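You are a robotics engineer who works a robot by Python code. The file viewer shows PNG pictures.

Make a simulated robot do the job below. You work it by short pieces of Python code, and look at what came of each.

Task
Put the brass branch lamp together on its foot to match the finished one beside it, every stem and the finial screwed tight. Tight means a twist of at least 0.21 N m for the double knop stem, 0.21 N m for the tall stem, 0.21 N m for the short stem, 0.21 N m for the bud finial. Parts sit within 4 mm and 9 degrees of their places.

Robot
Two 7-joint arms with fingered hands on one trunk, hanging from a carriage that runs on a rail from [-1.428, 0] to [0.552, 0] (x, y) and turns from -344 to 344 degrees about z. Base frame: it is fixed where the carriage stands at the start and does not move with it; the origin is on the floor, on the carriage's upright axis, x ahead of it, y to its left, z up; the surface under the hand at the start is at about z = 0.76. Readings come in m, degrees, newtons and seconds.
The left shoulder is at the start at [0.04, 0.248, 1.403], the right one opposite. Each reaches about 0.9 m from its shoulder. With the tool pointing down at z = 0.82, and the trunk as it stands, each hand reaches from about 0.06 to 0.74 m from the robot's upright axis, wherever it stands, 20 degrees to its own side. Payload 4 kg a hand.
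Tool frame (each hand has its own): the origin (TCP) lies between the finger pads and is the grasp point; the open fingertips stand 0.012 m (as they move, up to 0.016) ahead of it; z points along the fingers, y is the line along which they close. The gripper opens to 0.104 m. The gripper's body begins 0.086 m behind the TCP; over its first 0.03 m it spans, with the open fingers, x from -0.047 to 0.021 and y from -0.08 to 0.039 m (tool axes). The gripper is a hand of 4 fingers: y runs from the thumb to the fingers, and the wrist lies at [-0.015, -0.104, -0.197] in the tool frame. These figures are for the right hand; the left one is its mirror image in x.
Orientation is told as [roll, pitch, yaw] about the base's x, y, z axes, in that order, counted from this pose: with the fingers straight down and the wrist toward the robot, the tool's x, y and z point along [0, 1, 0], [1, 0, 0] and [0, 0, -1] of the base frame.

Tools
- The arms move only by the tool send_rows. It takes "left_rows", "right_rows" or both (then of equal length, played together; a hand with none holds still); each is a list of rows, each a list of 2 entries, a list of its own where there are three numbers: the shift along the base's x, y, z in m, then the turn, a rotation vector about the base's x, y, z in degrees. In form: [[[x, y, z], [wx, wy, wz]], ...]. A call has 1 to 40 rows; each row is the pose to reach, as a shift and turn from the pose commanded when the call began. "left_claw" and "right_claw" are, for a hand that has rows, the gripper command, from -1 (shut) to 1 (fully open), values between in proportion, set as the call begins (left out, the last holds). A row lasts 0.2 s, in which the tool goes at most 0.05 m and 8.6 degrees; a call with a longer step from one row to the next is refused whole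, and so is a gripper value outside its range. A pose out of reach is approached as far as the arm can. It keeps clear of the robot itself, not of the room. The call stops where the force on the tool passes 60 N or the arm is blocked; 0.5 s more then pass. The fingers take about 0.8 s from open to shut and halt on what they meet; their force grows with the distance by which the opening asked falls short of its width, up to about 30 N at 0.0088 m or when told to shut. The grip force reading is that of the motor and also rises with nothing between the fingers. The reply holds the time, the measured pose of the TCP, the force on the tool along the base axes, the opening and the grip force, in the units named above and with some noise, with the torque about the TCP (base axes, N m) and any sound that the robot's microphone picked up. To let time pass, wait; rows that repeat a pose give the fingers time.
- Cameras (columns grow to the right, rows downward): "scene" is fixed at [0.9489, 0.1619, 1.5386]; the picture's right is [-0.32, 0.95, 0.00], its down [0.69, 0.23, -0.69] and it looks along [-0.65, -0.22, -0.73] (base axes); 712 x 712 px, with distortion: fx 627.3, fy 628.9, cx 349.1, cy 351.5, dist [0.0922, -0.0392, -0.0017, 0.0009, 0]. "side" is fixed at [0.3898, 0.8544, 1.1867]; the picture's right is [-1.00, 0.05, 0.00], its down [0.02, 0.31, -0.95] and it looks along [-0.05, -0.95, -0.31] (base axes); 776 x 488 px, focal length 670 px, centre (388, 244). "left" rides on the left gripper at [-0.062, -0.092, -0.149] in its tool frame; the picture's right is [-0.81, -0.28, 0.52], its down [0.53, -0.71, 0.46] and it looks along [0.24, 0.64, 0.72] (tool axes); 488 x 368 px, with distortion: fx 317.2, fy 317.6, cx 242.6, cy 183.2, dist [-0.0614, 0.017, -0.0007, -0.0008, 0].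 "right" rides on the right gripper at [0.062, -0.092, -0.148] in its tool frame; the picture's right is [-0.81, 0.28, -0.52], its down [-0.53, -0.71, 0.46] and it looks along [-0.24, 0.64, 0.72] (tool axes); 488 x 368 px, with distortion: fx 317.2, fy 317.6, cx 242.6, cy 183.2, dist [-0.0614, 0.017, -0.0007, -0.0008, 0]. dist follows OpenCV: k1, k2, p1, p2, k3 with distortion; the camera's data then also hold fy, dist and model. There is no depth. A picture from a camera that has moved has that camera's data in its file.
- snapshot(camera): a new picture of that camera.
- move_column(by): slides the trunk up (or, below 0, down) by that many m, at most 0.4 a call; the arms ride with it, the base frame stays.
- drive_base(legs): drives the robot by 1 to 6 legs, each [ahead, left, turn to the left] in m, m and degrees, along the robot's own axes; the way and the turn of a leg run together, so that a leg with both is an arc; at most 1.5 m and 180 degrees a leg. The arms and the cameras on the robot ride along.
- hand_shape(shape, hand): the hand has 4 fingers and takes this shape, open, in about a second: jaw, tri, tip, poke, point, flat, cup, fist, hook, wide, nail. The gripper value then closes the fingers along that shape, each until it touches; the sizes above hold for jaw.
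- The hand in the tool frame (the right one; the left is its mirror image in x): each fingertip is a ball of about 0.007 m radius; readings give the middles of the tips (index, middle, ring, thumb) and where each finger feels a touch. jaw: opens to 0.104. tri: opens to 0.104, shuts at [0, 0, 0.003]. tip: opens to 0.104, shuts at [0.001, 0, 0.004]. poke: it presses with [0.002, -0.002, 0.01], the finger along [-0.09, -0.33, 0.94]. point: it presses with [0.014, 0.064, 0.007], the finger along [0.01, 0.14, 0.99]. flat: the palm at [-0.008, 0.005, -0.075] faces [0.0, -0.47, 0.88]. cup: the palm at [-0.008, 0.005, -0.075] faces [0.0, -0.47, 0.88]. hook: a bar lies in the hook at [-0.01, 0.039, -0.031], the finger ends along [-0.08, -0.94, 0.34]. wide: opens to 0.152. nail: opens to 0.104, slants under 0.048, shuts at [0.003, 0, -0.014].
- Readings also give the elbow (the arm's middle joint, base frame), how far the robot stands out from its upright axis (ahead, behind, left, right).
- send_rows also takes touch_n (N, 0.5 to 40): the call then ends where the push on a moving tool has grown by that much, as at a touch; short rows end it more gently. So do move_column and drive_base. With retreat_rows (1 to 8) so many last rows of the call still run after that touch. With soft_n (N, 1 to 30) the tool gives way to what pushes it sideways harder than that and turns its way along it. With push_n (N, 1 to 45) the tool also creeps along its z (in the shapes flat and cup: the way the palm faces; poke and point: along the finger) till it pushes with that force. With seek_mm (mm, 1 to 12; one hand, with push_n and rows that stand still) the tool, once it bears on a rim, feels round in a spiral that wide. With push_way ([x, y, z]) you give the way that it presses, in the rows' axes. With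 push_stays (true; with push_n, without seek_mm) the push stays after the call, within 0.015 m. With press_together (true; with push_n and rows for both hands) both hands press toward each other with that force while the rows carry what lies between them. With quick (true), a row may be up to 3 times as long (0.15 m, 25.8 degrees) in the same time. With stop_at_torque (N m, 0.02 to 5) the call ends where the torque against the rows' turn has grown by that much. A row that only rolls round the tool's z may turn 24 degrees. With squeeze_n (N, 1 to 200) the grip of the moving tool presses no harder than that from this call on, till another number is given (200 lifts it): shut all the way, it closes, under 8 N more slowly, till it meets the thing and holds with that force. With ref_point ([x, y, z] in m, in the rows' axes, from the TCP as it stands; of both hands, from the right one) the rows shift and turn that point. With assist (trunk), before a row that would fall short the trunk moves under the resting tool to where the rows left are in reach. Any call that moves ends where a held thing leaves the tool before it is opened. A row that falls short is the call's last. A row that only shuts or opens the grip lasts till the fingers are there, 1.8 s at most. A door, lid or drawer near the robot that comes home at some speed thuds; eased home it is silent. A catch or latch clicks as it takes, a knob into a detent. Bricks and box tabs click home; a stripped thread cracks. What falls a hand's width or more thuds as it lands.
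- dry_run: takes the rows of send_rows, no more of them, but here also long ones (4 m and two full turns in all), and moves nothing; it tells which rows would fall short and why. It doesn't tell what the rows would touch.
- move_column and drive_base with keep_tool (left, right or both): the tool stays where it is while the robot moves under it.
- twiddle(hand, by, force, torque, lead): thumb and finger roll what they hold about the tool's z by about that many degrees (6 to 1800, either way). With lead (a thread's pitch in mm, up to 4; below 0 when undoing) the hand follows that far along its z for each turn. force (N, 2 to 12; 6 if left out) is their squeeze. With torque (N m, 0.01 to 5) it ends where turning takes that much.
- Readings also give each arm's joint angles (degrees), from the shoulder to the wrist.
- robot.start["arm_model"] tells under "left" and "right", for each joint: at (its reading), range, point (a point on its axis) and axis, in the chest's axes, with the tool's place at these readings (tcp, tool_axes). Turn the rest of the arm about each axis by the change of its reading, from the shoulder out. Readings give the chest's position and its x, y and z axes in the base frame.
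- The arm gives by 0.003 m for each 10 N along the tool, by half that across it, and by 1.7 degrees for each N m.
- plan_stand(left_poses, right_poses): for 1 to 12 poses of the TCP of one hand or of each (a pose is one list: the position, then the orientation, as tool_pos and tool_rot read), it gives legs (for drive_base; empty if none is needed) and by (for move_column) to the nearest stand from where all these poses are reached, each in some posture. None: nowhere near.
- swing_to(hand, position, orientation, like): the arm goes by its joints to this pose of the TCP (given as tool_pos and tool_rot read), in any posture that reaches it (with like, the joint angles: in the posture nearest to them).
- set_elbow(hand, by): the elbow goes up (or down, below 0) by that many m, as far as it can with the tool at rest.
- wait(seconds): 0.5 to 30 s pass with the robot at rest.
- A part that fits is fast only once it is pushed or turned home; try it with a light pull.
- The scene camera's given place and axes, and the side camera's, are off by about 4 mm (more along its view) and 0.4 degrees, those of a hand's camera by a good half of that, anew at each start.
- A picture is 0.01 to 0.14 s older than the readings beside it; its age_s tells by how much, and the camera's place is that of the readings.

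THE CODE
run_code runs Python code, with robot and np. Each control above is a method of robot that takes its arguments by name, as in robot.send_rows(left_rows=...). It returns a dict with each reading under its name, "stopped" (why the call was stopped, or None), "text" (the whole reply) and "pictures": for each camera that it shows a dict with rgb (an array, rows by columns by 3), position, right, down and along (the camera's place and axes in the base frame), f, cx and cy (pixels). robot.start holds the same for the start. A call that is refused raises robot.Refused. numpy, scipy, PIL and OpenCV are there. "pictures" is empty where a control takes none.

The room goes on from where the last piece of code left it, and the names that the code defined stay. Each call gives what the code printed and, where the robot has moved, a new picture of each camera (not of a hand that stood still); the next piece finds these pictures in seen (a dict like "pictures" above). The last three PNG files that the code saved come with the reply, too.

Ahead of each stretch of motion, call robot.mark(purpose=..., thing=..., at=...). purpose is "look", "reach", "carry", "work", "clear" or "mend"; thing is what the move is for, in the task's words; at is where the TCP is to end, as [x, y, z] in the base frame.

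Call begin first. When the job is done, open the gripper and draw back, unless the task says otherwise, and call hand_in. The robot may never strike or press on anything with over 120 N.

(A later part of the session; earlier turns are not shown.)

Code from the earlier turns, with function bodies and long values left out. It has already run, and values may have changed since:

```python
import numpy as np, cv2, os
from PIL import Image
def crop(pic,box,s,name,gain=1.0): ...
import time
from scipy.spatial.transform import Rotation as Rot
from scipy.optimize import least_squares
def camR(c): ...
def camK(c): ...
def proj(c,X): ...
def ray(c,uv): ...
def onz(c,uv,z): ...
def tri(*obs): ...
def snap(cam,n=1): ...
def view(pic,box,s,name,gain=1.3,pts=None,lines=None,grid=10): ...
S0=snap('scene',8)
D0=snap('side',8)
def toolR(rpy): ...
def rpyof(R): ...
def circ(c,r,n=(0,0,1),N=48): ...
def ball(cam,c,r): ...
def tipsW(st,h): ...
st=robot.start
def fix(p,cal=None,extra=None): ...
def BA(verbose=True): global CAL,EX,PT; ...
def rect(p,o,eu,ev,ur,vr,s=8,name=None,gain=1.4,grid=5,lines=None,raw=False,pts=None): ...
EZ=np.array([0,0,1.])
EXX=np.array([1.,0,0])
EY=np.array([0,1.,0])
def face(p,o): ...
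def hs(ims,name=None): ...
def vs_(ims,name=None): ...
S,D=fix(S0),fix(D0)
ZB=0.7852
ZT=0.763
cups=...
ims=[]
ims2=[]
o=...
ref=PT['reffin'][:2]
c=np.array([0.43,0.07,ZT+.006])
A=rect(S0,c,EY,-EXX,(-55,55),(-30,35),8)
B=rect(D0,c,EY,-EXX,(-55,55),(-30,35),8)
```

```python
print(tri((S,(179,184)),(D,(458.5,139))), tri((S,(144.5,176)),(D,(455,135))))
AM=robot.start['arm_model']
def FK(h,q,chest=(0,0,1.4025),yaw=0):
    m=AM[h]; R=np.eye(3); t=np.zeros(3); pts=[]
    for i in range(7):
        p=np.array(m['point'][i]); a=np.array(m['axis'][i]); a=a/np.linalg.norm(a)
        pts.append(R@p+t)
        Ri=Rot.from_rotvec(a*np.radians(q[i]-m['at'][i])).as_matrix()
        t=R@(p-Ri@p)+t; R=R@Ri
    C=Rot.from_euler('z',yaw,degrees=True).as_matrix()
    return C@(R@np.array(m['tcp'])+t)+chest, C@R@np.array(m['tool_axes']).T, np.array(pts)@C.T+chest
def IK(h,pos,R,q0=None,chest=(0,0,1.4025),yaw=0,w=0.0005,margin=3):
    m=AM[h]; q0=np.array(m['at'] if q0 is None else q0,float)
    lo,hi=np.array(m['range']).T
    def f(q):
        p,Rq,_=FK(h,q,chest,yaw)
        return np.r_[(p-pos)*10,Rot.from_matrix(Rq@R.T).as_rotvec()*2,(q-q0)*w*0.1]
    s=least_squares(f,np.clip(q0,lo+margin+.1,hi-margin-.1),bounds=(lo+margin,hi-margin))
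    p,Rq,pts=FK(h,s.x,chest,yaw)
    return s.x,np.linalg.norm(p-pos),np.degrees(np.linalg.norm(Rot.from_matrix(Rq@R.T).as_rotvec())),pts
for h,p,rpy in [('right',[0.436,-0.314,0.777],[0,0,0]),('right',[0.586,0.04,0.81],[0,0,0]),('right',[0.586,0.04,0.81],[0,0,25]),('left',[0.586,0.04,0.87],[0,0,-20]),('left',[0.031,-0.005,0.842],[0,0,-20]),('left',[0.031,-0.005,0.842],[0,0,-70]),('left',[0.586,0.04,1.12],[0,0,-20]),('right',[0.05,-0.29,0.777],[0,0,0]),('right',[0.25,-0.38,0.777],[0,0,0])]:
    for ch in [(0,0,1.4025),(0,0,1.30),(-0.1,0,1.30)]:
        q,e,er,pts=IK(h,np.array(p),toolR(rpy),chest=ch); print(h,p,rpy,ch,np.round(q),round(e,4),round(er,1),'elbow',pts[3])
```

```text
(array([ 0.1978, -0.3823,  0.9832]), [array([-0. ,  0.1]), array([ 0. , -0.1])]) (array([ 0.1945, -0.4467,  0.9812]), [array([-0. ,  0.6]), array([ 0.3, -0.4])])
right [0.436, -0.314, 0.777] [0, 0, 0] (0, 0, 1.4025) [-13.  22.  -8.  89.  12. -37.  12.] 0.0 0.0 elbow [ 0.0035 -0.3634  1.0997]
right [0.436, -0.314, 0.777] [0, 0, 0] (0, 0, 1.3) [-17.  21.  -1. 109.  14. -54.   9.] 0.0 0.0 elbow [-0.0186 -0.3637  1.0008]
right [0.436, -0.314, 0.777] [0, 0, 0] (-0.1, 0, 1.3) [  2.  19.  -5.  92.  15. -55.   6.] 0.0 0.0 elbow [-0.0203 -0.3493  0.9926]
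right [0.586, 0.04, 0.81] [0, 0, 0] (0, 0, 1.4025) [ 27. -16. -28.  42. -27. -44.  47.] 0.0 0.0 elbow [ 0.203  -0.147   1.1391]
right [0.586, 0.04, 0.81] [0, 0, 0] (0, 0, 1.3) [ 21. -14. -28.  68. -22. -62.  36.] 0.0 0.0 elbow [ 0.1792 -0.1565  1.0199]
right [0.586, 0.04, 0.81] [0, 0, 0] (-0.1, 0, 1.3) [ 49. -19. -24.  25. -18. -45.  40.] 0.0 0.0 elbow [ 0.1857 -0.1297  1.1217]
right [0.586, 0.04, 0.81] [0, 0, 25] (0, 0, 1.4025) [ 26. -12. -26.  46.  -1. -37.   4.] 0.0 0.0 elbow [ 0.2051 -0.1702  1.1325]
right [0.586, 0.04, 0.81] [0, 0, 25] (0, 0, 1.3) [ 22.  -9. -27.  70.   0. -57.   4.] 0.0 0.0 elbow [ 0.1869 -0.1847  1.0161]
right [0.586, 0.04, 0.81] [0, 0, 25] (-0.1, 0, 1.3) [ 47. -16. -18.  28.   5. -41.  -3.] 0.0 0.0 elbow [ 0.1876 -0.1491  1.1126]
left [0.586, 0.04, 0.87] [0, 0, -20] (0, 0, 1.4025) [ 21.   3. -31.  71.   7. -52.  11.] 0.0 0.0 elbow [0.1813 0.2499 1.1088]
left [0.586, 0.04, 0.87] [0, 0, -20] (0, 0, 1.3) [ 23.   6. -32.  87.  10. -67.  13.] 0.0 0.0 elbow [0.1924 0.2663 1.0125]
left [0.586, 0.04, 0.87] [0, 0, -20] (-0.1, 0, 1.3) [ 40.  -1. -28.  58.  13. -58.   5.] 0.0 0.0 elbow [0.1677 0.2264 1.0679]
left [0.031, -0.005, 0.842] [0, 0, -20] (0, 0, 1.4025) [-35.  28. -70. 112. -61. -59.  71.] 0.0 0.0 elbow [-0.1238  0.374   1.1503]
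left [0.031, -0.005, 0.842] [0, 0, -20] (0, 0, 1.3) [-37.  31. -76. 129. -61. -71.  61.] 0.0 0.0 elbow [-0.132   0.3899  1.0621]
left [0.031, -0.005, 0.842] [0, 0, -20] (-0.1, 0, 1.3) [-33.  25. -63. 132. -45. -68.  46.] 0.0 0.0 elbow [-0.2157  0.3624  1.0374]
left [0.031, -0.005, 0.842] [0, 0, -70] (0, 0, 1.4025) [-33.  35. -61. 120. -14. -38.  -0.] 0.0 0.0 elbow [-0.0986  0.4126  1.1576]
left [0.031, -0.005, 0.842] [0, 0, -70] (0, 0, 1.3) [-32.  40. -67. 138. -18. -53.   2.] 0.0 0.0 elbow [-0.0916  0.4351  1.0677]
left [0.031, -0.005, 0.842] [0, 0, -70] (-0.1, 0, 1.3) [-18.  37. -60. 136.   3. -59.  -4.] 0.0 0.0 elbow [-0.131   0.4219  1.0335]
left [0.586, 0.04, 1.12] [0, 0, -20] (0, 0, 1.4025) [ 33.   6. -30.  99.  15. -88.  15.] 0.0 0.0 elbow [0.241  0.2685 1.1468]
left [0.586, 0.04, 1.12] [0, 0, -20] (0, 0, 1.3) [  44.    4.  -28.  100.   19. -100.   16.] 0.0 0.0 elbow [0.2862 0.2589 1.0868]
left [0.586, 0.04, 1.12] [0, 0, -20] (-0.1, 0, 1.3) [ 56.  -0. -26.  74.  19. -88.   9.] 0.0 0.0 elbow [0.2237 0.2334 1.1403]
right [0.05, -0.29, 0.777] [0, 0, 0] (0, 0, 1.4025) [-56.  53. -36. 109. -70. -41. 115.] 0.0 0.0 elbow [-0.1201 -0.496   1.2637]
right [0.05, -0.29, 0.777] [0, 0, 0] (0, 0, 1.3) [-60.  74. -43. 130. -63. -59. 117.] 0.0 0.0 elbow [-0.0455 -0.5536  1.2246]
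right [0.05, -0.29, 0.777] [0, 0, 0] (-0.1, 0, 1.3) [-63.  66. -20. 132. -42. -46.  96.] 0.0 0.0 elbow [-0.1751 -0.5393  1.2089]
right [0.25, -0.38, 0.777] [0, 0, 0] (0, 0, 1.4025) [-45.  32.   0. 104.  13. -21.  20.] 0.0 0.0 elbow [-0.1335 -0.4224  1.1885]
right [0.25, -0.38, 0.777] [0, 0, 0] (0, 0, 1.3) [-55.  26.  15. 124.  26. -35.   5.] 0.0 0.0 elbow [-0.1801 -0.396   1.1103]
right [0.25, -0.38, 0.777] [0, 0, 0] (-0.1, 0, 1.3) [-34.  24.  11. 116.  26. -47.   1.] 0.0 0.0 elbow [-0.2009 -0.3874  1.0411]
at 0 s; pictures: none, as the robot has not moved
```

```python
CMD={h:[np.array(st[h+'_tool_pos'],float),toolR(st[h+'_tool_rot'])] for h in('left','right')}
CMD['right'][0]=np.array([0.4323,-0.1585,1.0360]); CMD['left'][0]=np.array([0.5807,0.3023,0.9958])
LAST=dict(st); LOG=[]
def asR(r): 
    r=np.array(r,float); return r if r.shape==(3,3) else toolR(r)
def dense(h,wps,blend=0.04):
    p0,R0_=CMD[h]; Q=[np.zeros(6)]; Rp=R0_
    for w in wps:
        p,R=w[0],(asR(w[1]) if w[1] is not None else Rp); Rp=R
        Q.append(np.r_[np.array(p)-p0,np.degrees(Rot.from_matrix(R@R0_.T).as_rotvec())])
    Q=np.array(Q); out=[Q[0]]
    for i in range(1,len(Q)-1):
        b=wps[i-1][2] if len(wps[i-1])>2 else blend
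        la=np.linalg.norm(Q[i,:3]-Q[i-1,:3])+1e-9; lb=np.linalg.norm(Q[i+1,:3]-Q[i,:3])+1e-9
        a=Q[i]+(Q[i-1]-Q[i])*min(b/la,0.5 if i>1 else .8); c=Q[i]+(Q[i+1]-Q[i])*min(b/lb,0.5 if i<len(Q)-2 else .8)
        out+=list(np.linspace(out[-1],a,30)[1:])
        out+=[(1-t)**2*a+2*t*(1-t)*Q[i]+t*t*c for t in np.linspace(0,1,20)[1:]]
    out+=list(np.linspace(out[-1],Q[-1],30)[1:])
    return np.array(out)
def cost(Dn,v,w):
    d=np.diff(Dn,axis=0); return np.r_[0,np.cumsum(np.maximum(np.linalg.norm(d[:,:3],axis=1)/v,np.linalg.norm(d[:,3:],axis=1)/w)+1e-9)]
def prof(L,n=None,ramp=2):
    if n is None:
        n=1
        while np.minimum(1,np.minimum(np.arange(1,n+1),np.arange(n,0,-1))/(ramp+1)).sum()<L-1e-6: n+=1
    wv=np.minimum(1,np.minimum(np.arange(1,n+1),np.arange(n,0,-1))/(ramp+1))
    return np.cumsum(wv)/wv.sum()
def mkrows(paths,v=0.042,w=7.5,ramp=2,n=None,blend=0.04):
    Dn={h:dense(h,p,blend) for h,p in paths.items()}; C={h:cost(d,v,w) for h,d in Dn.items()}
    s=prof(max(c[-1] for c in C.values()),n,ramp)
    return {h:np.array([np.interp(s*C[h][-1],C[h],Dn[h][:,j]) for j in range(6)]).T for h in Dn}
def fmt(rows): return [[[float(x) for x in r[:3]],[float(x) for x in r[3:]]] for r in rows]
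def show(r,hands):
    print('t',r.get('clock'),'stopped:',r['stopped'])
    for h in hands:
        print(' ',h,'pos',r[h+'_tool_pos'],'rot',r[h+'_tool_rot'],'d(mm)',np.round((np.array(r[h+'_tool_pos'])-CMD[h][0])*1000,1),'F',r[h+'_force'],'T',r[h+'_torque'],'w',r[h+'_width'],'ff',r[h+'_finger_force'])
        print('    q',r[h+'_joint angles'],'elbow',r[h+'_elbow'],'tips',r[h+'_fingertips'])
    known=('tool_pos','tool_rot','_force','_torque','_width','_shape','fingertips','joint angles','_elbow','clock','trunk travel','robot x','stands out','chest')
    for l in r['text'].split('\n'):
        if not any(k in l.split(':')[0] for k in known): print('  |',l)
def sync(h,r=None):
    r=r or LAST; CMD[h]=[np.array(r[h+'_tool_pos'],float),toolR(r[h+'_tool_rot'])]
def send(rows,quiet=False,**kw):
    global LAST
    r=robot.send_rows(**{h+'_rows':fmt(x) for h,x in rows.items()},**kw)
    LAST={**LAST,**r}; LOG.append(r)
    for h,x in rows.items():
        if r['stopped'] or any(k in kw for k in('push_n','soft_n')): sync(h,r)
        else: CMD[h]=[CMD[h][0]+x[-1][:3],Rot.from_rotvec(np.radians(x[-1][3:])).as_matrix()@CMD[h][1]]
    if not quiet: show(r,rows)
    return r
def go(v=0.042,w=7.5,ramp=2,n=None,blend=0.04,left=None,right=None,**kw):
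    return send(mkrows({h:p for h,p in(('left',left),('right',right)) if p is not None},v,w,ramp,n,blend),**kw)
def dry(v=0.042,w=7.5,left=None,right=None,**kw):
    rows=mkrows({h:p for h,p in(('left',left),('right',right)) if p is not None},v,w)
    r=robot.dry_run(**{h+'_rows':fmt(x) for h,x in rows.items()},**kw); print(len(list(rows.values())[0]),'rows:',r['text']); return r
def did(r,hands):
    global LAST
    LAST={**LAST,**r}; LOG.append(r); show(r,hands); return r
r=dry(right=[([0.436,-0.314,0.86],[0,0,0]),([0.436,-0.314,0.777],[0,0,0])],left=[([0.25,0.2,1.0],[0,0,-30]),([0.031,-0.005,0.97],[0,0,-55]),([0.031,-0.005,0.846],None)])
print(r.keys())
r=dry(right=[([0.436,-0.314,0.86],[0,0,0]),([0.47,-0.12,0.86],[0,0,15]),([0.586,0.04,0.81],[0,0,25])])
```

```text
21 rows: left hand would fall short: row 9, 10, 11, 12, 13, 14, 15, 16, 17, 18, 19 (row 9: joint 4 at its end (1 is at the shoulder); short by 0.02 m and 2.0 degrees; another posture of the arm reaches the last pose; with assist the robot looks for a place from which the rows are in reach)
left fingertips at the last pose, as now bent (base frame): [[0.059, -0.056, 0.843], [0.074, -0.047, 0.842], [0.088, -0.038, 0.846], [-0.003, 0.044, 0.844]]
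right fingertips at the last pose, as now bent (base frame): [[0.493, -0.307, 0.774], [0.494, -0.324, 0.773], [0.494, -0.341, 0.777], [0.376, -0.313, 0.775]]
dict_keys(['stopped', 'text', 'left hand would fall short', 'left fingertips at the last pose, as now bent (base frame)', 'right fingertips at the last pose, as now bent (base frame)', 'pictures'])
17 rows: every row is in reach
right fingertips at the last pose, as now bent (base frame): [[0.635, 0.071, 0.807], [0.644, 0.056, 0.806], [0.651, 0.04, 0.81], [0.532, 0.016, 0.808]]
at 0 s; pictures: scene, side
```

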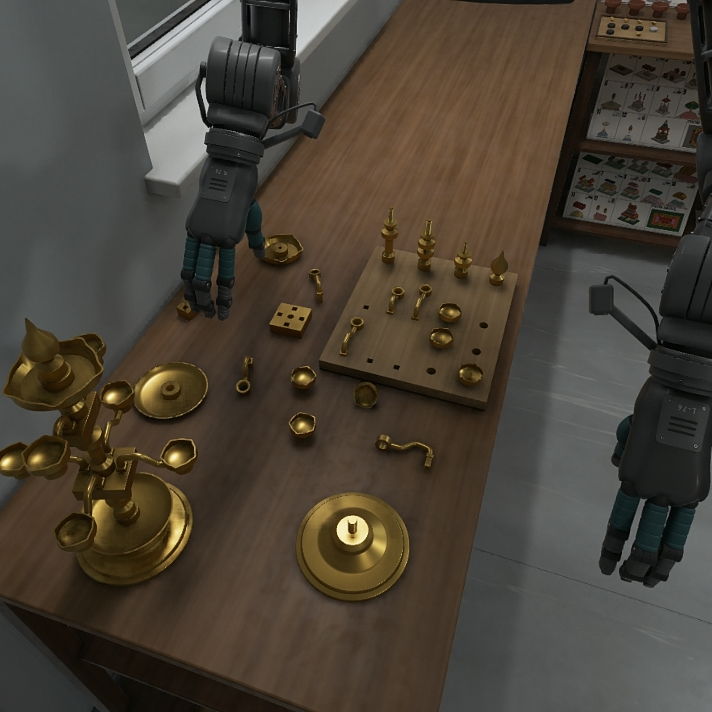

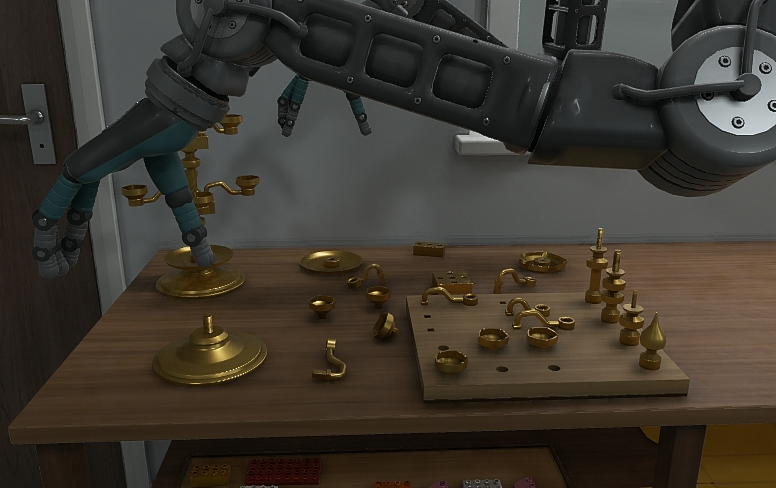

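```python
_dry=dry
def dry(v=0.042,w=7.5,left=None,right=None,**kw):
    rows=mkrows({h:p for h,p in(('left',left),('right',right)) if p is not None},v,w)
    r=robot.dry_run(**{h+'_rows':fmt(x) for h,x in rows.items()},**kw); print(len(list(rows.values())[0]),'rows:',' / '.join(l for l in r['text'].split('\n') if 'fingertips' not in l)); return r
for yaw in(-20,-35,-50):
    r=dry(left=[([0.25,0.13,0.945],[0,0,yaw*.6]),([0.031,-0.005,0.925],[0,0,yaw]),([0.031,-0.005,0.846],None)])
```

```text
19 rows: every row is in reach
19 rows: every row is in reach
19 rows: every row is in reach
at 0 s; pictures: scene, side
```

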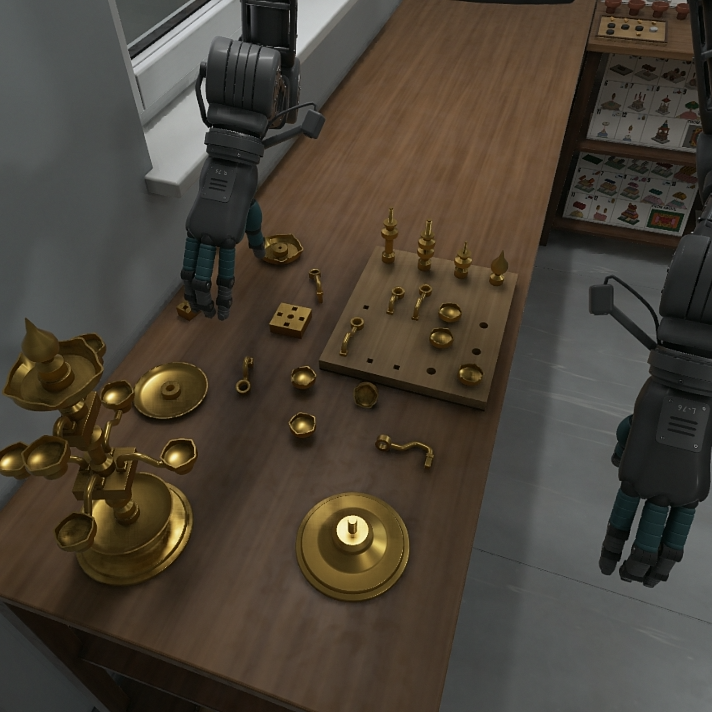

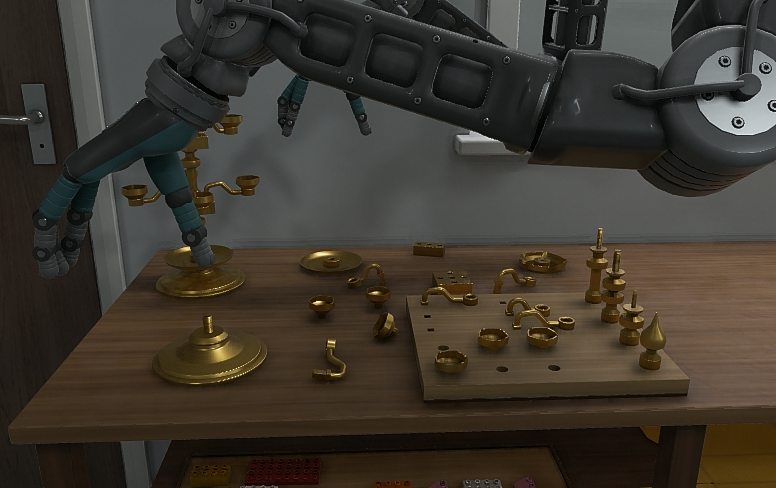

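```python
def claw(w): return float(np.clip(w/0.104*2-1,-1,1))
robot.mark(purpose='reach',thing='drip tray (right hand) and double knop stem (left hand)',at=[0.436,-0.314,0.83])
r=did(robot.hand_shape(shape='tri',hand='right'),['right'])
r=did(robot.hand_shape(shape='tip',hand='left'),['left'])
r=go(right=[([0.436,-0.30,0.90],[0,0,0]),([0.436,-0.314,0.83],[0,0,0])],left=[([0.25,0.13,0.95],[0,0,-18]),([0.031,-0.005,0.925],[0,0,-30])],right_claw=claw(0.05),left_claw=claw(0.054))
print(r['text'])
```

```text
t 0.9 stopped: None
  right pos [0.4327, -0.1588, 1.0369] rot [0.0, 0.0, 0.0] d(mm) [ 0.4 -0.3  0.9] F [-0.1, -0.4, 0.1] T [0.01, 0.03, -0.01] w 0.1022 ff 0.0
    q [-6.8, 8.5, -17.2, 130.1, -5.9, -85.9, 18.6] elbow [0.0316, -0.2883, 1.0803] tips [[0.0092, 0.058, 0.0028], [-0.0085, 0.0591, 0.0051], [-0.0255, -0.0063, -0.05], [-0.0003, -0.0586, 0.0022]]
t 1.8 stopped: None
  left pos [0.5806, 0.3028, 0.9955] rot [0.0, 0.0, 0.0] d(mm) [-0.1  0.5 -0.3] F [0.4, 0.4, -0.2] T [0.01, 0.02, -0.01] w 0.1032 ff 0.0
    q [13.3, 26.5, -11.1, 98.4, 20.2, -69.7, 14.6] elbow [0.136, 0.3889, 1.126] tips [[-0.0013, 0.058, 0.0026], [0.0098, -0.0035, -0.0426], [0.025, -0.0085, -0.0517], [0.0003, -0.059, 0.0025]]
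t 6.0 stopped: None
  left pos [0.028, -0.0054, 0.9245] rot [0.2, 0.1, -29.9] d(mm) [-3.  -0.4 -0.5] F [0.6, 0.0, -0.1] T [0.02, 0.02, 0.0] w 0.052 ff 0.0
    q [-49.1, 28.9, -62.6, 128.0, -58.7, -54.1, 47.5] elbow [-0.1746, 0.3805, 1.1998] tips [[-0.0001, 0.0338, 0.004], [0.0094, -0.0038, -0.0472], [0.0255, -0.0065, -0.056], [0.0, -0.0357, 0.0033]]
  right pos [0.4369, -0.3142, 0.8292] rot [0.0, 0.0, 0.0] d(mm) [ 0.9 -0.2 -0.8] F [-0.6, 0.6, -0.5] T [0.0, 0.03, 0.01] w 0.0495 ff 0.0
    q [-15.2, 22.1, -5.1, 99.5, 13.0, -45.4, 11.6] elbow [-0.0095, -0.3679, 1.1027] tips [[0.0094, 0.0324, 0.0041], [-0.0087, 0.0322, 0.0038], [-0.0248, -0.0072, -0.0555], [0.0006, -0.032, 0.0032]]
  | left joints allow a turn about the tool's z of: [270.0, -90.0]
  | right joints allow a turn about the tool's z of: [50.0, -200.0]
clock: 6.0
left_tool_pos: [0.028, -0.0054, 0.9245]
left_tool_rot: [0.2, 0.1, -29.9]
left_force: [0.6, 0.0, -0.1]
left_torque: [0.02, 0.02, 0.0]
left_width: 0.052
left_finger_force: 0.0
left_shape: tip
left_fingertips: [[-0.0001, 0.0338, 0.004], [0.0094, -0.0038, -0.0472], [0.0255, -0.0065, -0.056], [0.0, -0.0357, 0.0033]]
left_joint angles: [-49.1, 28.9, -62.6, 128.0, -58.7, -54.1, 47.5]
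left_elbow: [-0.1746, 0.3805, 1.1998]
right_tool_pos: [0.4369, -0.3142, 0.8292]
right_tool_rot: [0.0, 0.0, 0.0]
right_force: [-0.6, 0.6, -0.5]
right_torque: [0.0, 0.03, 0.01]
right_width: 0.0495
right_finger_force: 0.0
right_shape: tri
right_fingertips: [[0.0094, 0.0324, 0.0041], [-0.0087, 0.0322, 0.0038], [-0.0248, -0.0072, -0.0555], [0.0006, -0.032, 0.0032]]
right_joint angles: [-15.2, 22.1, -5.1, 99.5, 13.0, -45.4, 11.6]
right_elbow: [-0.0095, -0.3679, 1.1027]
left joints allow a turn about the tool's z of: [270.0, -90.0]
right joints allow a turn about the tool's z of: [50.0, -200.0]
trunk travel left (down, up): [-0.525, 0.238]
robot x, y, heading: [-0.0013, -0.0005, 0.1]
stands out: [0.503, 0.255, 0.456, 0.435]
chest position: [0.0, -0.0003, 1.4025]
chest axes: [[1.0, 0.0, -0.0001], [0.0, 1.0, 0.0], [0.0001, 0.0, 1.0]]
at 6 s; pictures: scene, right, left, side
```

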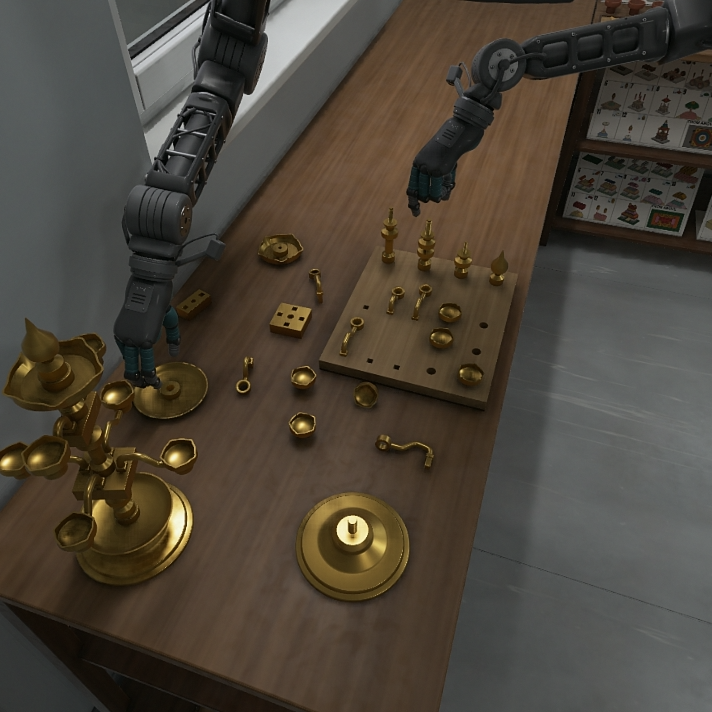

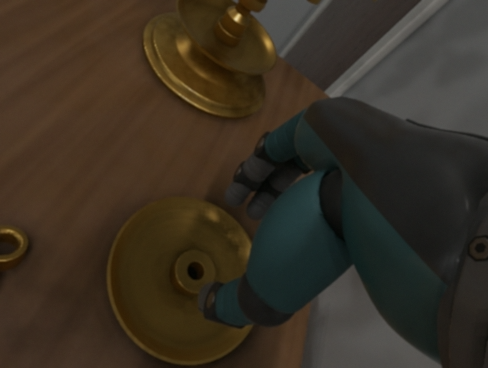

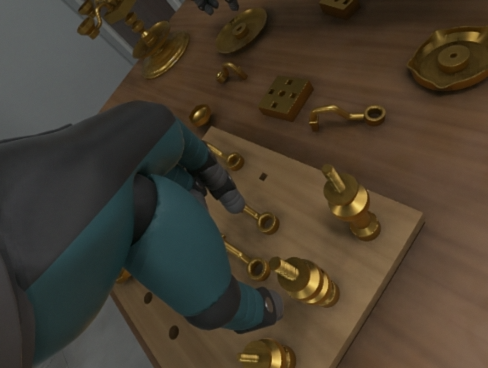

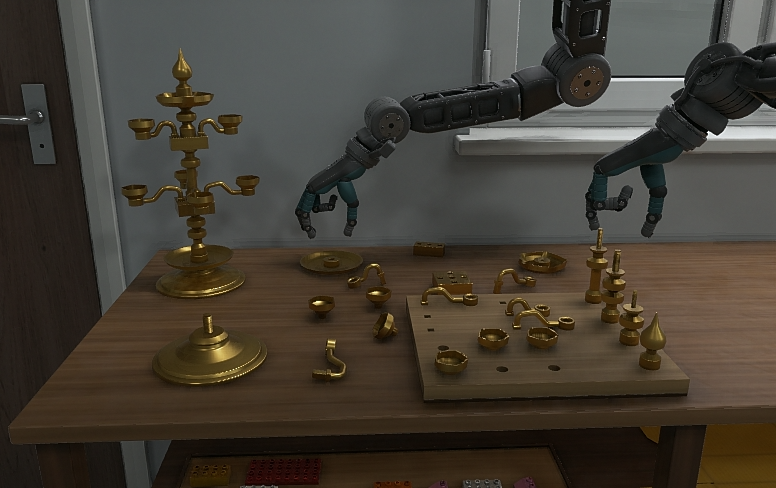

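```python
_snap=snap
def snap(cam,n=3):
    p=_snap(cam,n); p['name']=cam
    if cam in('left','right'):
        p['cmd']=[CMD[cam][0].copy(),CMD[cam][1].copy()]; p['tool']=[np.array(LAST[cam+'_tool_pos']),toolR(LAST[cam+'_tool_rot'])]
        p['q']=np.array(LAST[cam+'_joint angles']); p['tips']=np.array(LAST[cam+'_fingertips'])
    return p
S1,D1,R1,L1=snap('scene',4),snap('side',4),snap('right',4),snap('left',4); st1=dict(LAST)
for h,p in(('right',R1),('left',L1)):
    Rt=toolR(st1[h+'_tool_rot']); print(h,Rt.T@(p['position']-st1[h+'_tool_pos']), CMD[h][1].T@(p['position']-CMD[h][0]), FK(h,st1[h+'_joint angles'])[0],FK(h,st[h+'_joint angles'])[0])
A=view(D1,(575,140,685,250),7,None,1.8,lines=[ball(fix(D1),t,.007) for t in tipsW(st1,'left')])
B=view(D1,(285,140,395,250),7,None,1.8,lines=[ball(fix(D1),t,.007) for t in tipsW(st1,'right')])
hs([A,B],'a.png')
view(L1,(180,0,488,368),4,'b.png',1.5,pts=proj(fix(L1),list(PT.values())),lines=[ball(fix(L1),t,.007) for t in tipsW(st1,'left')],grid=20)
view(R1,(0,130,330,368),4.5,'c.png',1.6,pts=proj(fix(R1),list(PT.values())),lines=[ball(fix(R1),t,.007) for t in tipsW(st1,'right')],grid=20);
```

```text
right [ 0.0633 -0.0935 -0.1478] [ 0.0631 -0.0926 -0.147 ] [ 0.4364 -0.3133  0.8275] [ 0.4318 -0.1577  1.036 ]
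left [-0.0625 -0.0918 -0.1493] [-0.065  -0.0939 -0.1487] [ 0.0278 -0.0059  0.9236] [0.58   0.3027 0.9952]
Traceback (most recent call last):
  File "code17", line 16, in <module>
    view(R1,(0,130,330,368),4.5,'c.png',1.6,pts=proj(fix(R1),list(PT.values())),lines=[ball(fix(R1),t,.007) for t in tipsW(st1,'right')],grid=20);
    ~~~~^^^^^^^^^^^^^^^^^^^^^^^^^^^^^^^^^^^^^^^^^^^^^^^^^^^^^^^^^^^^^^^^^^^^^^^^^^^^^^^^^^^^^^^^^^^^^^^^^^^^^^^^^^^^^^^^^^^^^^^^^^^^^^^^^^^^^^^^^
  File "code2", line 60, in view
    X,Y=T(p); cv2.drawMarker(c,(int(round(X)),int(round(Y))),(255,0,0),cv2.MARKER_CROSS,9,1)
              ~~~~~~~~~~~~~~^^^^^^^^^^^^^^^^^^^^^^^^^^^^^^^^^^^^^^^^^^^^^^^^^^^^^^^^^^^^^^^^
cv2.error: OpenCV(4.12.0) :-1: error: (-5:Bad argument) in function 'drawMarker'
> Overload resolution failed:
>  - Can't parse 'position'. Sequence item with index 0 has a wrong type
>  - Can't parse 'position'. Sequence item with index 0 has a wrong type
at 6 s; pictures: a.png, b.png
```

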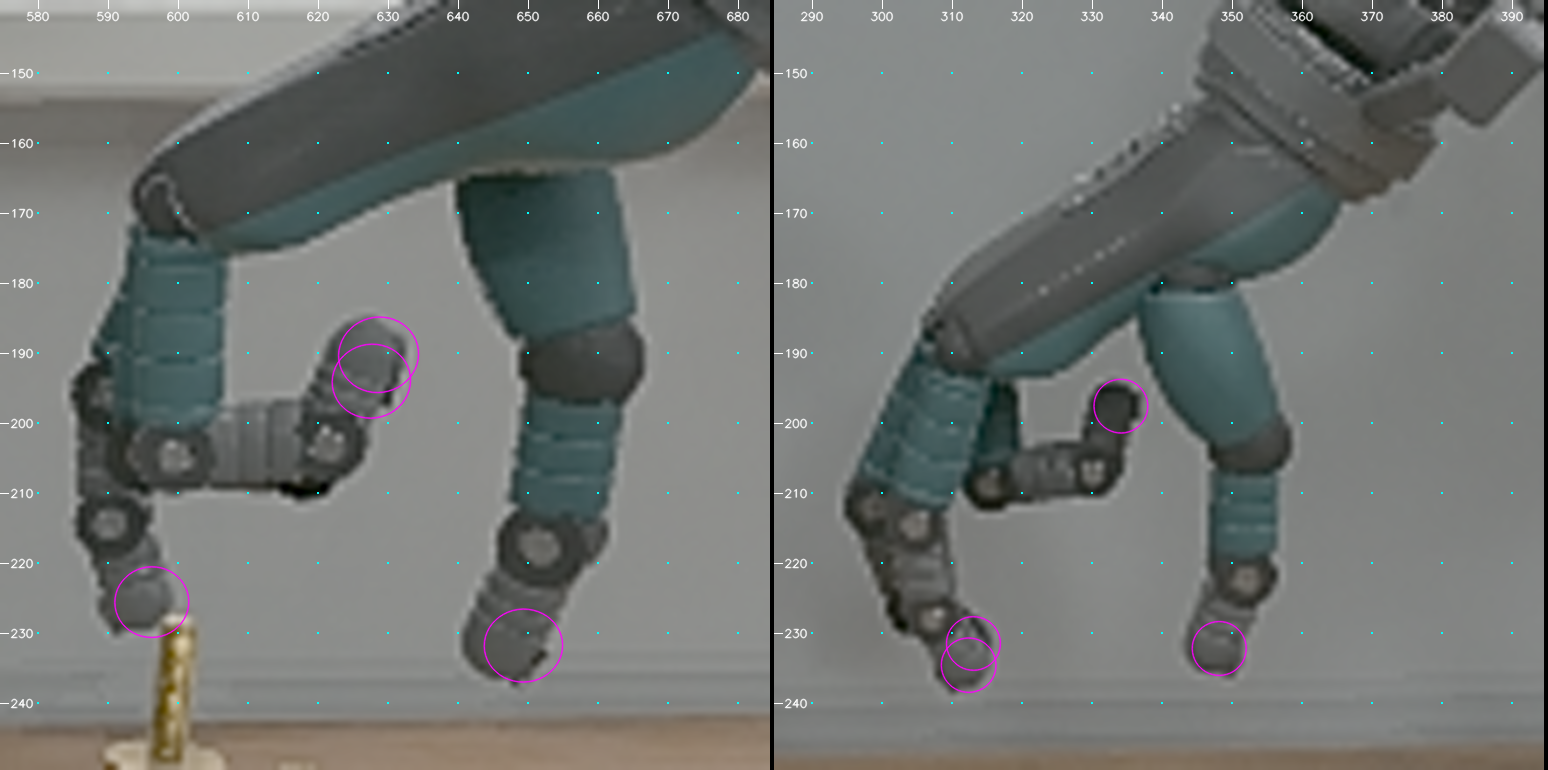

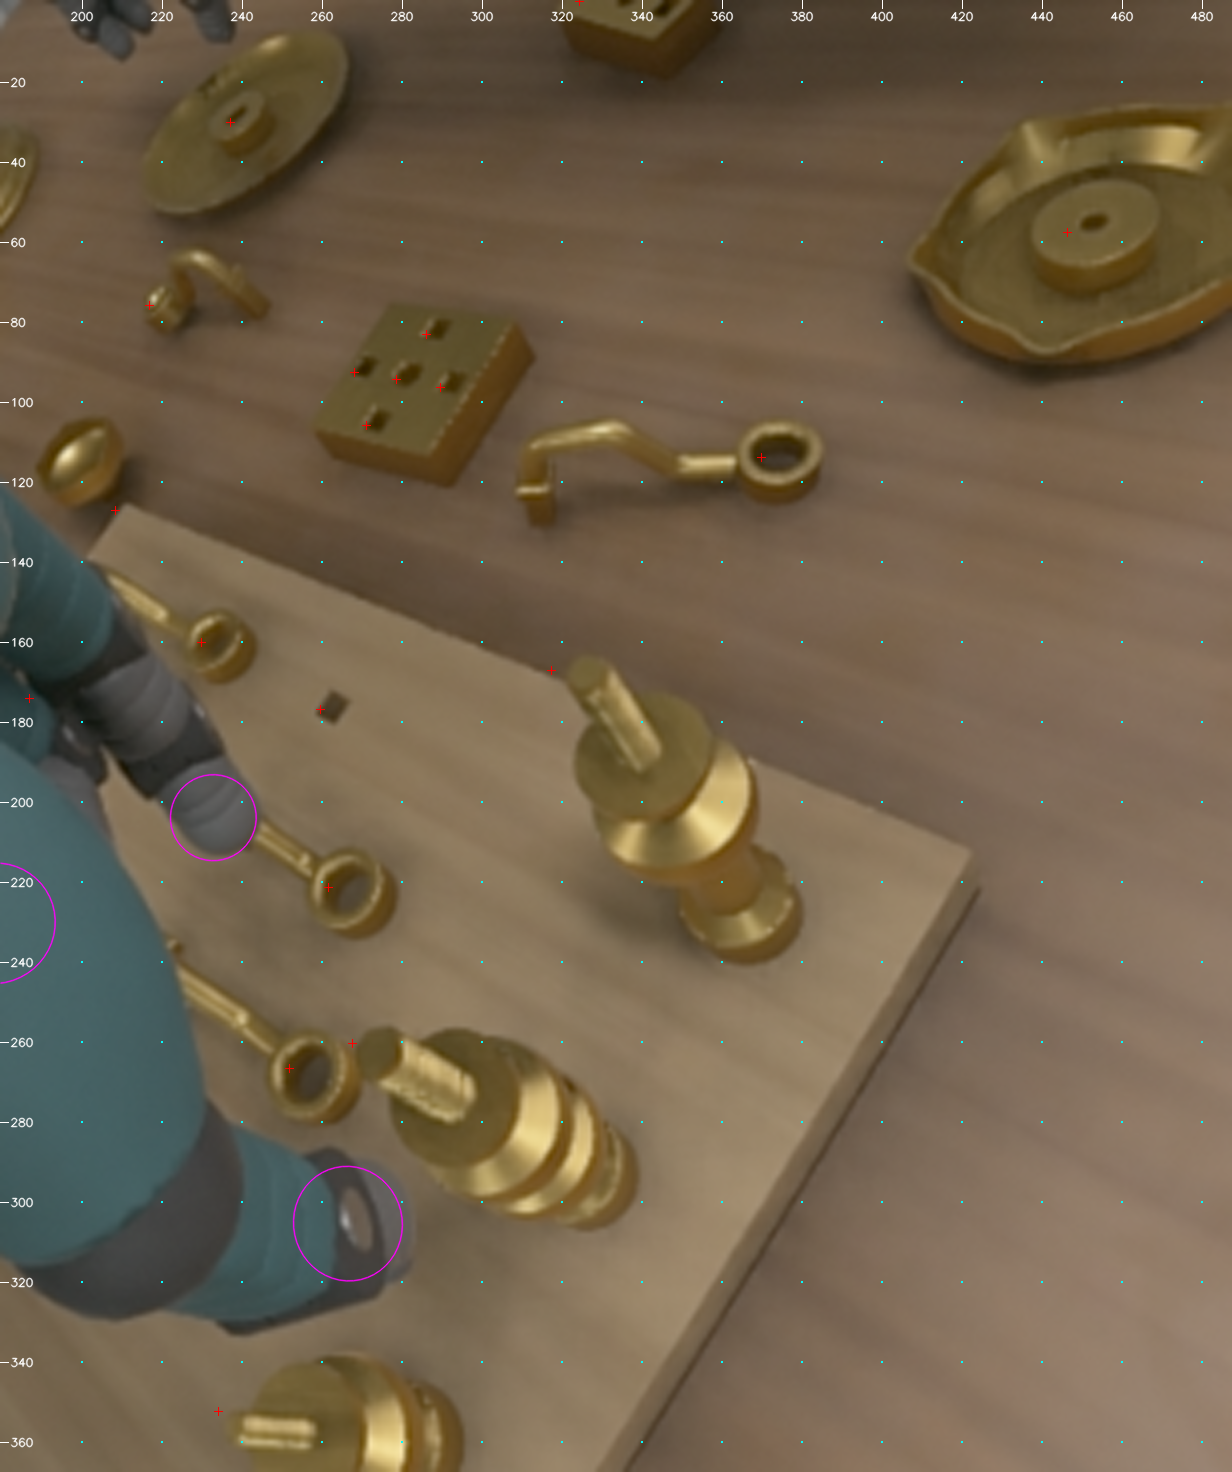

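```python
from scipy.ndimage import map_coordinates, gaussian_filter1d
def projv(c,X):
    X=np.atleast_2d(np.array(X,float)); Y=(X-c['position'])@camR(c).T
    ok=(Y[:,2]>0.02)&(np.abs(Y[:,0])<1.0*Y[:,2])&(np.abs(Y[:,1])<0.9*Y[:,2]); return proj(c,X[ok]) if ok.any() else np.zeros((0,2))
def ring_(r,z,N=40,c=(0,0)):
    t=np.linspace(0,2*np.pi,N,endpoint=False); return np.c_[c[0]+r*np.cos(t),c[1]+r*np.sin(t),np.full(N,z)]/1000
def lathe(prof,c=(0,0)): return [np.vstack([ring_(a[0],a[1],c=c),ring_(b[0],b[1],c=c)]) for a,b in zip(prof[:-1],prof[1:])]
def box_(x,y,z): return np.array([[a,b,c] for a in x for b in y for c in z])/1000
_i=np.arange(150)+.5; _SP=np.c_[np.sqrt(1-(1-2*_i/150)**2)*np.cos(np.pi*(1+5**.5)*_i),np.sqrt(1-(1-2*_i/150)**2)*np.sin(np.pi*(1+5**.5)*_i),1-2*_i/150]
def tube(pts,r): return [np.vstack([np.array(a)+r*_SP,np.array(b)+r*_SP])/1000 for a,b in zip(pts[:-1],pts[1:])]
def cl(P): return np.vstack([P,P[:1]])
def sq(cx,cy,hx,hy,z): return cl(np.array([[cx-hx,cy-hy,z],[cx+hx,cy-hy,z],[cx+hx,cy+hy,z],[cx-hx,cy+hy,z]])/1000)
def armmodel(long):
    L=70 if long else 48
    cp=[(0,3),(0,12),(1.5,17),(6,20.7),(15,22.5),(24,23.5),(29,20.5),(43,5.5),(58,5.3)] if long else [(0,3),(0,12),(1.5,17),(5.5,21),(12,23.3),(19,20.5),(29.5,5.8),(36,5.3)]
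    return dict(prims=tube([(u,0,v) for u,v in cp],3.6)+lathe([(11.3,0),(11.3,10)],c=(L,0))+[box_((-5.3,5.3),(-5.3,5.3),(0,3)),box_((-4,4),(-4,4),(-16,0))],curves=[cl(ring_(7.3,10,c=(L,0)))])
base=[(12,0),(12,13),(7,19)]
def knop(z): return [(7,z-8),(15,z-4),(15,z+3),(7,z+8)]
M={'tray':dict(prims=lathe([(42,0),(52,4),(57,9.5)]),curves=[cl(ring_(6.5,12)),cl(ring_(14,12))]),
'foot':dict(prims=lathe([(74,0),(74,4),(67,8),(44,13),(24,22),(25,29),(20,36),(6,36),(6,60)]),curves=[cl(ring_(20,36))]),
'dk':dict(prims=lathe(base+knop(37.5)+knop(57.5)+[(7,67),(12.7,73),(12.7,74),(4,74),(4,104)]),curves=[]),
'tall':dict(prims=lathe(base+knop(62.5)+[(7,78),(12.7,83),(12.7,84),(3,84),(3,114.5)]),curves=[]),
'short':dict(prims=lathe(base+knop(31.5)+[(7,43),(12.7,48.5),(12.7,49.5),(2.5,49.5),(2.5,73.5)]),curves=[]),
'fin':dict(prims=lathe([(12,0),(12,12),(6,18),(6,23),(11.5,27),(14.5,35),(13,43),(5,55),(0.3,71.5)]),curves=[]),
'hub':dict(prims=[box_((-29,29),(-29,29),(0,18))],curves=[sq(0,0,29,29,18),cl(ring_(4.7,18))]+[sq(a,b,4.3,4.3,18) for a,b in((20,0),(-20,0),(0,20),(0,-20))]),
'bar':dict(prims=[box_((-29,29),(-13,13),(0,18))],curves=[sq(0,0,29,13,18),cl(ring_(3.6,18))]+[sq(a,b,4.3,4.3,18) for a,b in((20,0),(-20,0))]),
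'long':armmodel(True),'sarm':armmodel(False),
'cup':dict(prims=lathe([(6,-9),(6,0)])+lathe([(9,0),(19.3,7.5),(19,15.5)]),curves=[]),
'bowl':dict(prims=lathe([(30,0),(38,5),(39,13)]),curves=[cl(ring_(3.1,12)),cl(ring_(14,12))])}
def samples(c,m,pos,R,step=1.5,sil=True,cur=True):
    out=[]
    if sil and m['prims']:
        hulls=[];cand=[]
        for k,Pm in enumerate(m['prims']):
            uv=proj(c,Pm@R.T+pos).astype(np.float32); idx=cv2.convexHull(uv,returnPoints=False).ravel()
            H=uv[idx].astype(float); E=np.roll(H,-1,0)-H; Ln=np.linalg.norm(E,axis=1)+1e-9; N=np.c_[E[:,1],-E[:,0]]/Ln[:,None]
            if ((H+E/2-H.mean(0))*N).sum()<0:N=-N
            hulls.append((H,N)); cs=np.r_[0,np.cumsum(Ln)]; s=np.arange(step/2,cs[-1],step); j=np.searchsorted(cs,s)-1; t=((s-cs[j])/Ln[j])[:,None]
            P3=Pm[idx]; cand.append((P3[j]*(1-t)+np.roll(P3,-1,0)[j]*t,H[j]+E[j]*t,N[j]))
        for k,(X,uv,N) in enumerate(cand):
            ok=np.ones(len(X),bool); q=uv+0.5*N
            for l,(H,Nn) in enumerate(hulls):
                if l!=k: ok&=((q@Nn.T-(H*Nn).sum(1)).max(1)>0)
            out.append((X[ok],N[ok],np.ones(ok.sum())))
    if cur:
        for C in m['curves']:
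            uv=proj(c,C@R.T+pos); E=np.diff(uv,axis=0); Ln=np.linalg.norm(E,axis=1)+1e-9; cs=np.r_[0,np.cumsum(Ln)]
            s=np.arange(step/2,cs[-1],step); j=np.searchsorted(cs,s)-1; t=((s-cs[j])/Ln[j])[:,None]
            out.append((C[j]*(1-t)+C[j+1]*t,np.c_[E[j,1],-E[j,0]]/Ln[j,None],np.zeros(len(s))))
    return [np.concatenate([o[i] for o in out]) for i in range(3)]
def cam_of(p): return p['cam'] if 'cam' in p else fix(p,extra=EX.get(id(p)))
def isbrass(c): return (c[...,2]<0.58*c[...,0]+2)&(c[...,1]<c[...,0]*1.02)
def edges(p,uv,N,kind,srch,thr=5):
    im=p['rgb']; t=np.arange(-srch-1.5,srch+1.51,.25); T=np.c_[-N[:,1],N[:,0]]
    pr=0
    for o in(-.7,0,.7):
        q=uv[:,None]+N[:,None]*t[None,:,None]+T[:,None]*o
        pr=pr+np.stack([map_coordinates(im[...,k],[q[...,1],q[...,0]],order=1,mode='nearest') for k in range(3)],-1)/3
    g=np.linalg.norm(gaussian_filter1d(np.sqrt(pr+1)*16,1.8,axis=1,order=1),axis=2)*4
    pk=(g>np.roll(g,1,1))&(g>=np.roll(g,-1,1))&(np.abs(t)<=srch)
    j=np.argmax(g*pk*np.exp(-.5*(t/(srch*.7))**2),1); i=np.arange(len(j)); j=np.clip(j,6,len(t)-7)
    a,b,c_=g[i,j-1],g[i,j],g[i,j+1]; d=t[j]+.25*np.clip(.5*(a-c_)/(a-2*b+c_-1e-9),-1,1)
    ok=pk[i,j]&(b>thr)&(isbrass(pr[i,j-6])|((kind==0)&isbrass(pr[i,j+6])))
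    ok&=(uv[:,0]>2)&(uv[:,1]>2)&(uv[:,0]<im.shape[1]-3)&(uv[:,1]<im.shape[0]-3)
    return d,ok,b
def fit(pics,m,pos,R=None,dof=(1,1,1,0,0,0),srch=(4,3,2,1.5,1.5),keep=None,name=None,piv=(0,0,0),s=None,quiet=False,cur=True,sil=True,prior=(10,10)):
    m=M[m] if isinstance(m,str) else m; R=np.eye(3) if R is None else R; pos=np.array(pos,float); piv=np.array(piv)/1000
    cams=[cam_of(p) for p in pics]; dof=np.array(dof,bool); x=np.zeros(6+len(pics))
    def pose(x): 
        Rn=Rot.from_rotvec(np.radians(x[3:6])).as_matrix()@R; return pos+x[:3]/1000+R@piv-Rn@piv,Rn
    fr=np.r_[dof,np.ones(len(pics),bool)]
    for sr in srch:
        data=[]; P_,R_=pose(x)
        for k,(p,c) in enumerate(zip(pics,cams)):
            X,N,kind=samples(c,m,P_,R_,sil=sil,cur=cur); uv=proj(c,X@R_.T+P_); d,ok,b=edges(p,uv+N*(x[6+k]*kind)[:,None],N,kind,sr); d=d+x[6+k]*kind
            if keep is not None: ok&=keep(p['name'],X*1000,uv)
            data.append((c,X[ok],N[ok],uv[ok]+N[ok]*d[ok,None],kind[ok],np.minimum(b[ok]/20,1)**.5))
        def f(y):
            xx=x.copy();xx[fr]=y;P_,R_=pose(xx)
            return np.concatenate([(((proj(c,X@R_.T+P_)-q)*N).sum(1)+xx[6+k]*kd)*w if len(X) else np.zeros(0) for k,(c,X,N,q,kd,w) in enumerate(data)]+[xx[:3]/prior[0],xx[3:6]/prior[1],xx[6:]/1.])
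        so=least_squares(f,x[fr],loss='cauchy',f_scale=max(.35,sr/4),diff_step=None); x[fr]=so.x
    P_,R_=pose(x)
    if not quiet:
        sd=np.sqrt(np.diag(np.linalg.inv(so.jac.T@so.jac+1e-9*np.eye(fr.sum()))))*.6
        print('fit pos',P_,'rpy',np.round(Rot.from_matrix(R_).as_euler('xyz',degrees=True),1),'n',[len(d[1]) for d in data],'bias',np.round(x[6:],2),'med',round(float(np.median(np.abs(so.fun))),2),'sd',np.round(sd[:dof.sum()],2))
    ims=[over(p,[(m,P_,R_)],s=s,used=d[3]) for p,d in zip(pics,data)]
    if name: hs(ims,name)
    global IMS; IMS=ims
    return P_,R_
def over(p,objs,s=None,used=None,pad=12,size=520,gain=1.5,name=None):
    c=cam_of(p); U=[]
    for m,P_,R_ in objs:
        m=M[m] if isinstance(m,str) else m; R_=np.eye(3) if R_ is None else R_
        X,N,k=samples(c,m,np.array(P_),R_,step=1.2); U.append(proj(c,X@R_.T+P_))
    U=np.vstack(U); H,W=p['rgb'].shape[:2]
    x0,y0=np.clip(np.floor(U.min(0)-pad),0,[W-10,H-10]).astype(int); x1,y1=np.clip(np.ceil(U.max(0)+pad),[x0+10,y0+10],[W,H]).astype(int)
    s=s or min(10,size/max(x1-x0,y1-y0))
    im=view(p,(x0,y0,x1,y1),s,None,gain,grid=0)
    for pts,col in((U,(255,0,255)),(used,(0,255,0))):
        if pts is not None:
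            for u in pts: cv2.circle(im,(int(((u[0]-x0+.5)*s-.5)*16),int(((u[1]-y0+.5)*s-.5)*16)),12,col,-1,cv2.LINE_AA,4)
    if name: Image.fromarray(im).save(name)
    return im
def Rz(a): return Rot.from_euler('z',a,degrees=True).as_matrix()
t=time.time()
fit([S1,D1],'foot',np.r_[PT['stud'][:2],ZT],name='a.png')
fit([S0,D1],'tray',np.r_[PT['tray'][:2],ZT]); A=hs(IMS)
fit([S1,D1],'hub',np.r_[PT['hubc'][:2],ZT],Rz(2),dof=(1,1,1,0,0,1)); vs_([A,hs(IMS)],'b.png')
print(time.time()-t)
view(R1,(0,130,330,368),4.5,'c.png',1.6,pts=projv(fix(R1),list(PT.values())),lines=[ball(fix(R1),t,.007) for t in tipsW(st1,'right')],grid=20);
```

```text
fit pos [0.587  0.0403 0.7647] rpy [0. 0. 0.] n [444, 308] bias [-0.21 -0.41] med 0.22 sd [0.09 0.09 0.11]
fit pos [ 0.4383 -0.3123  0.7645] rpy [0. 0. 0.] n [207, 167] bias [ 0.27 -0.73] med 0.29 sd [0.28 0.29 0.26]
fit pos [ 0.2305 -0.1937  0.7628] rpy [0.  0.  2.3] n [215, 178] bias [0.16 0.16] med 0.17 sd [0.22 0.19 0.22 0.36]
0.9305791854858398
at 6 s; pictures: a.png, b.png, c.png
```

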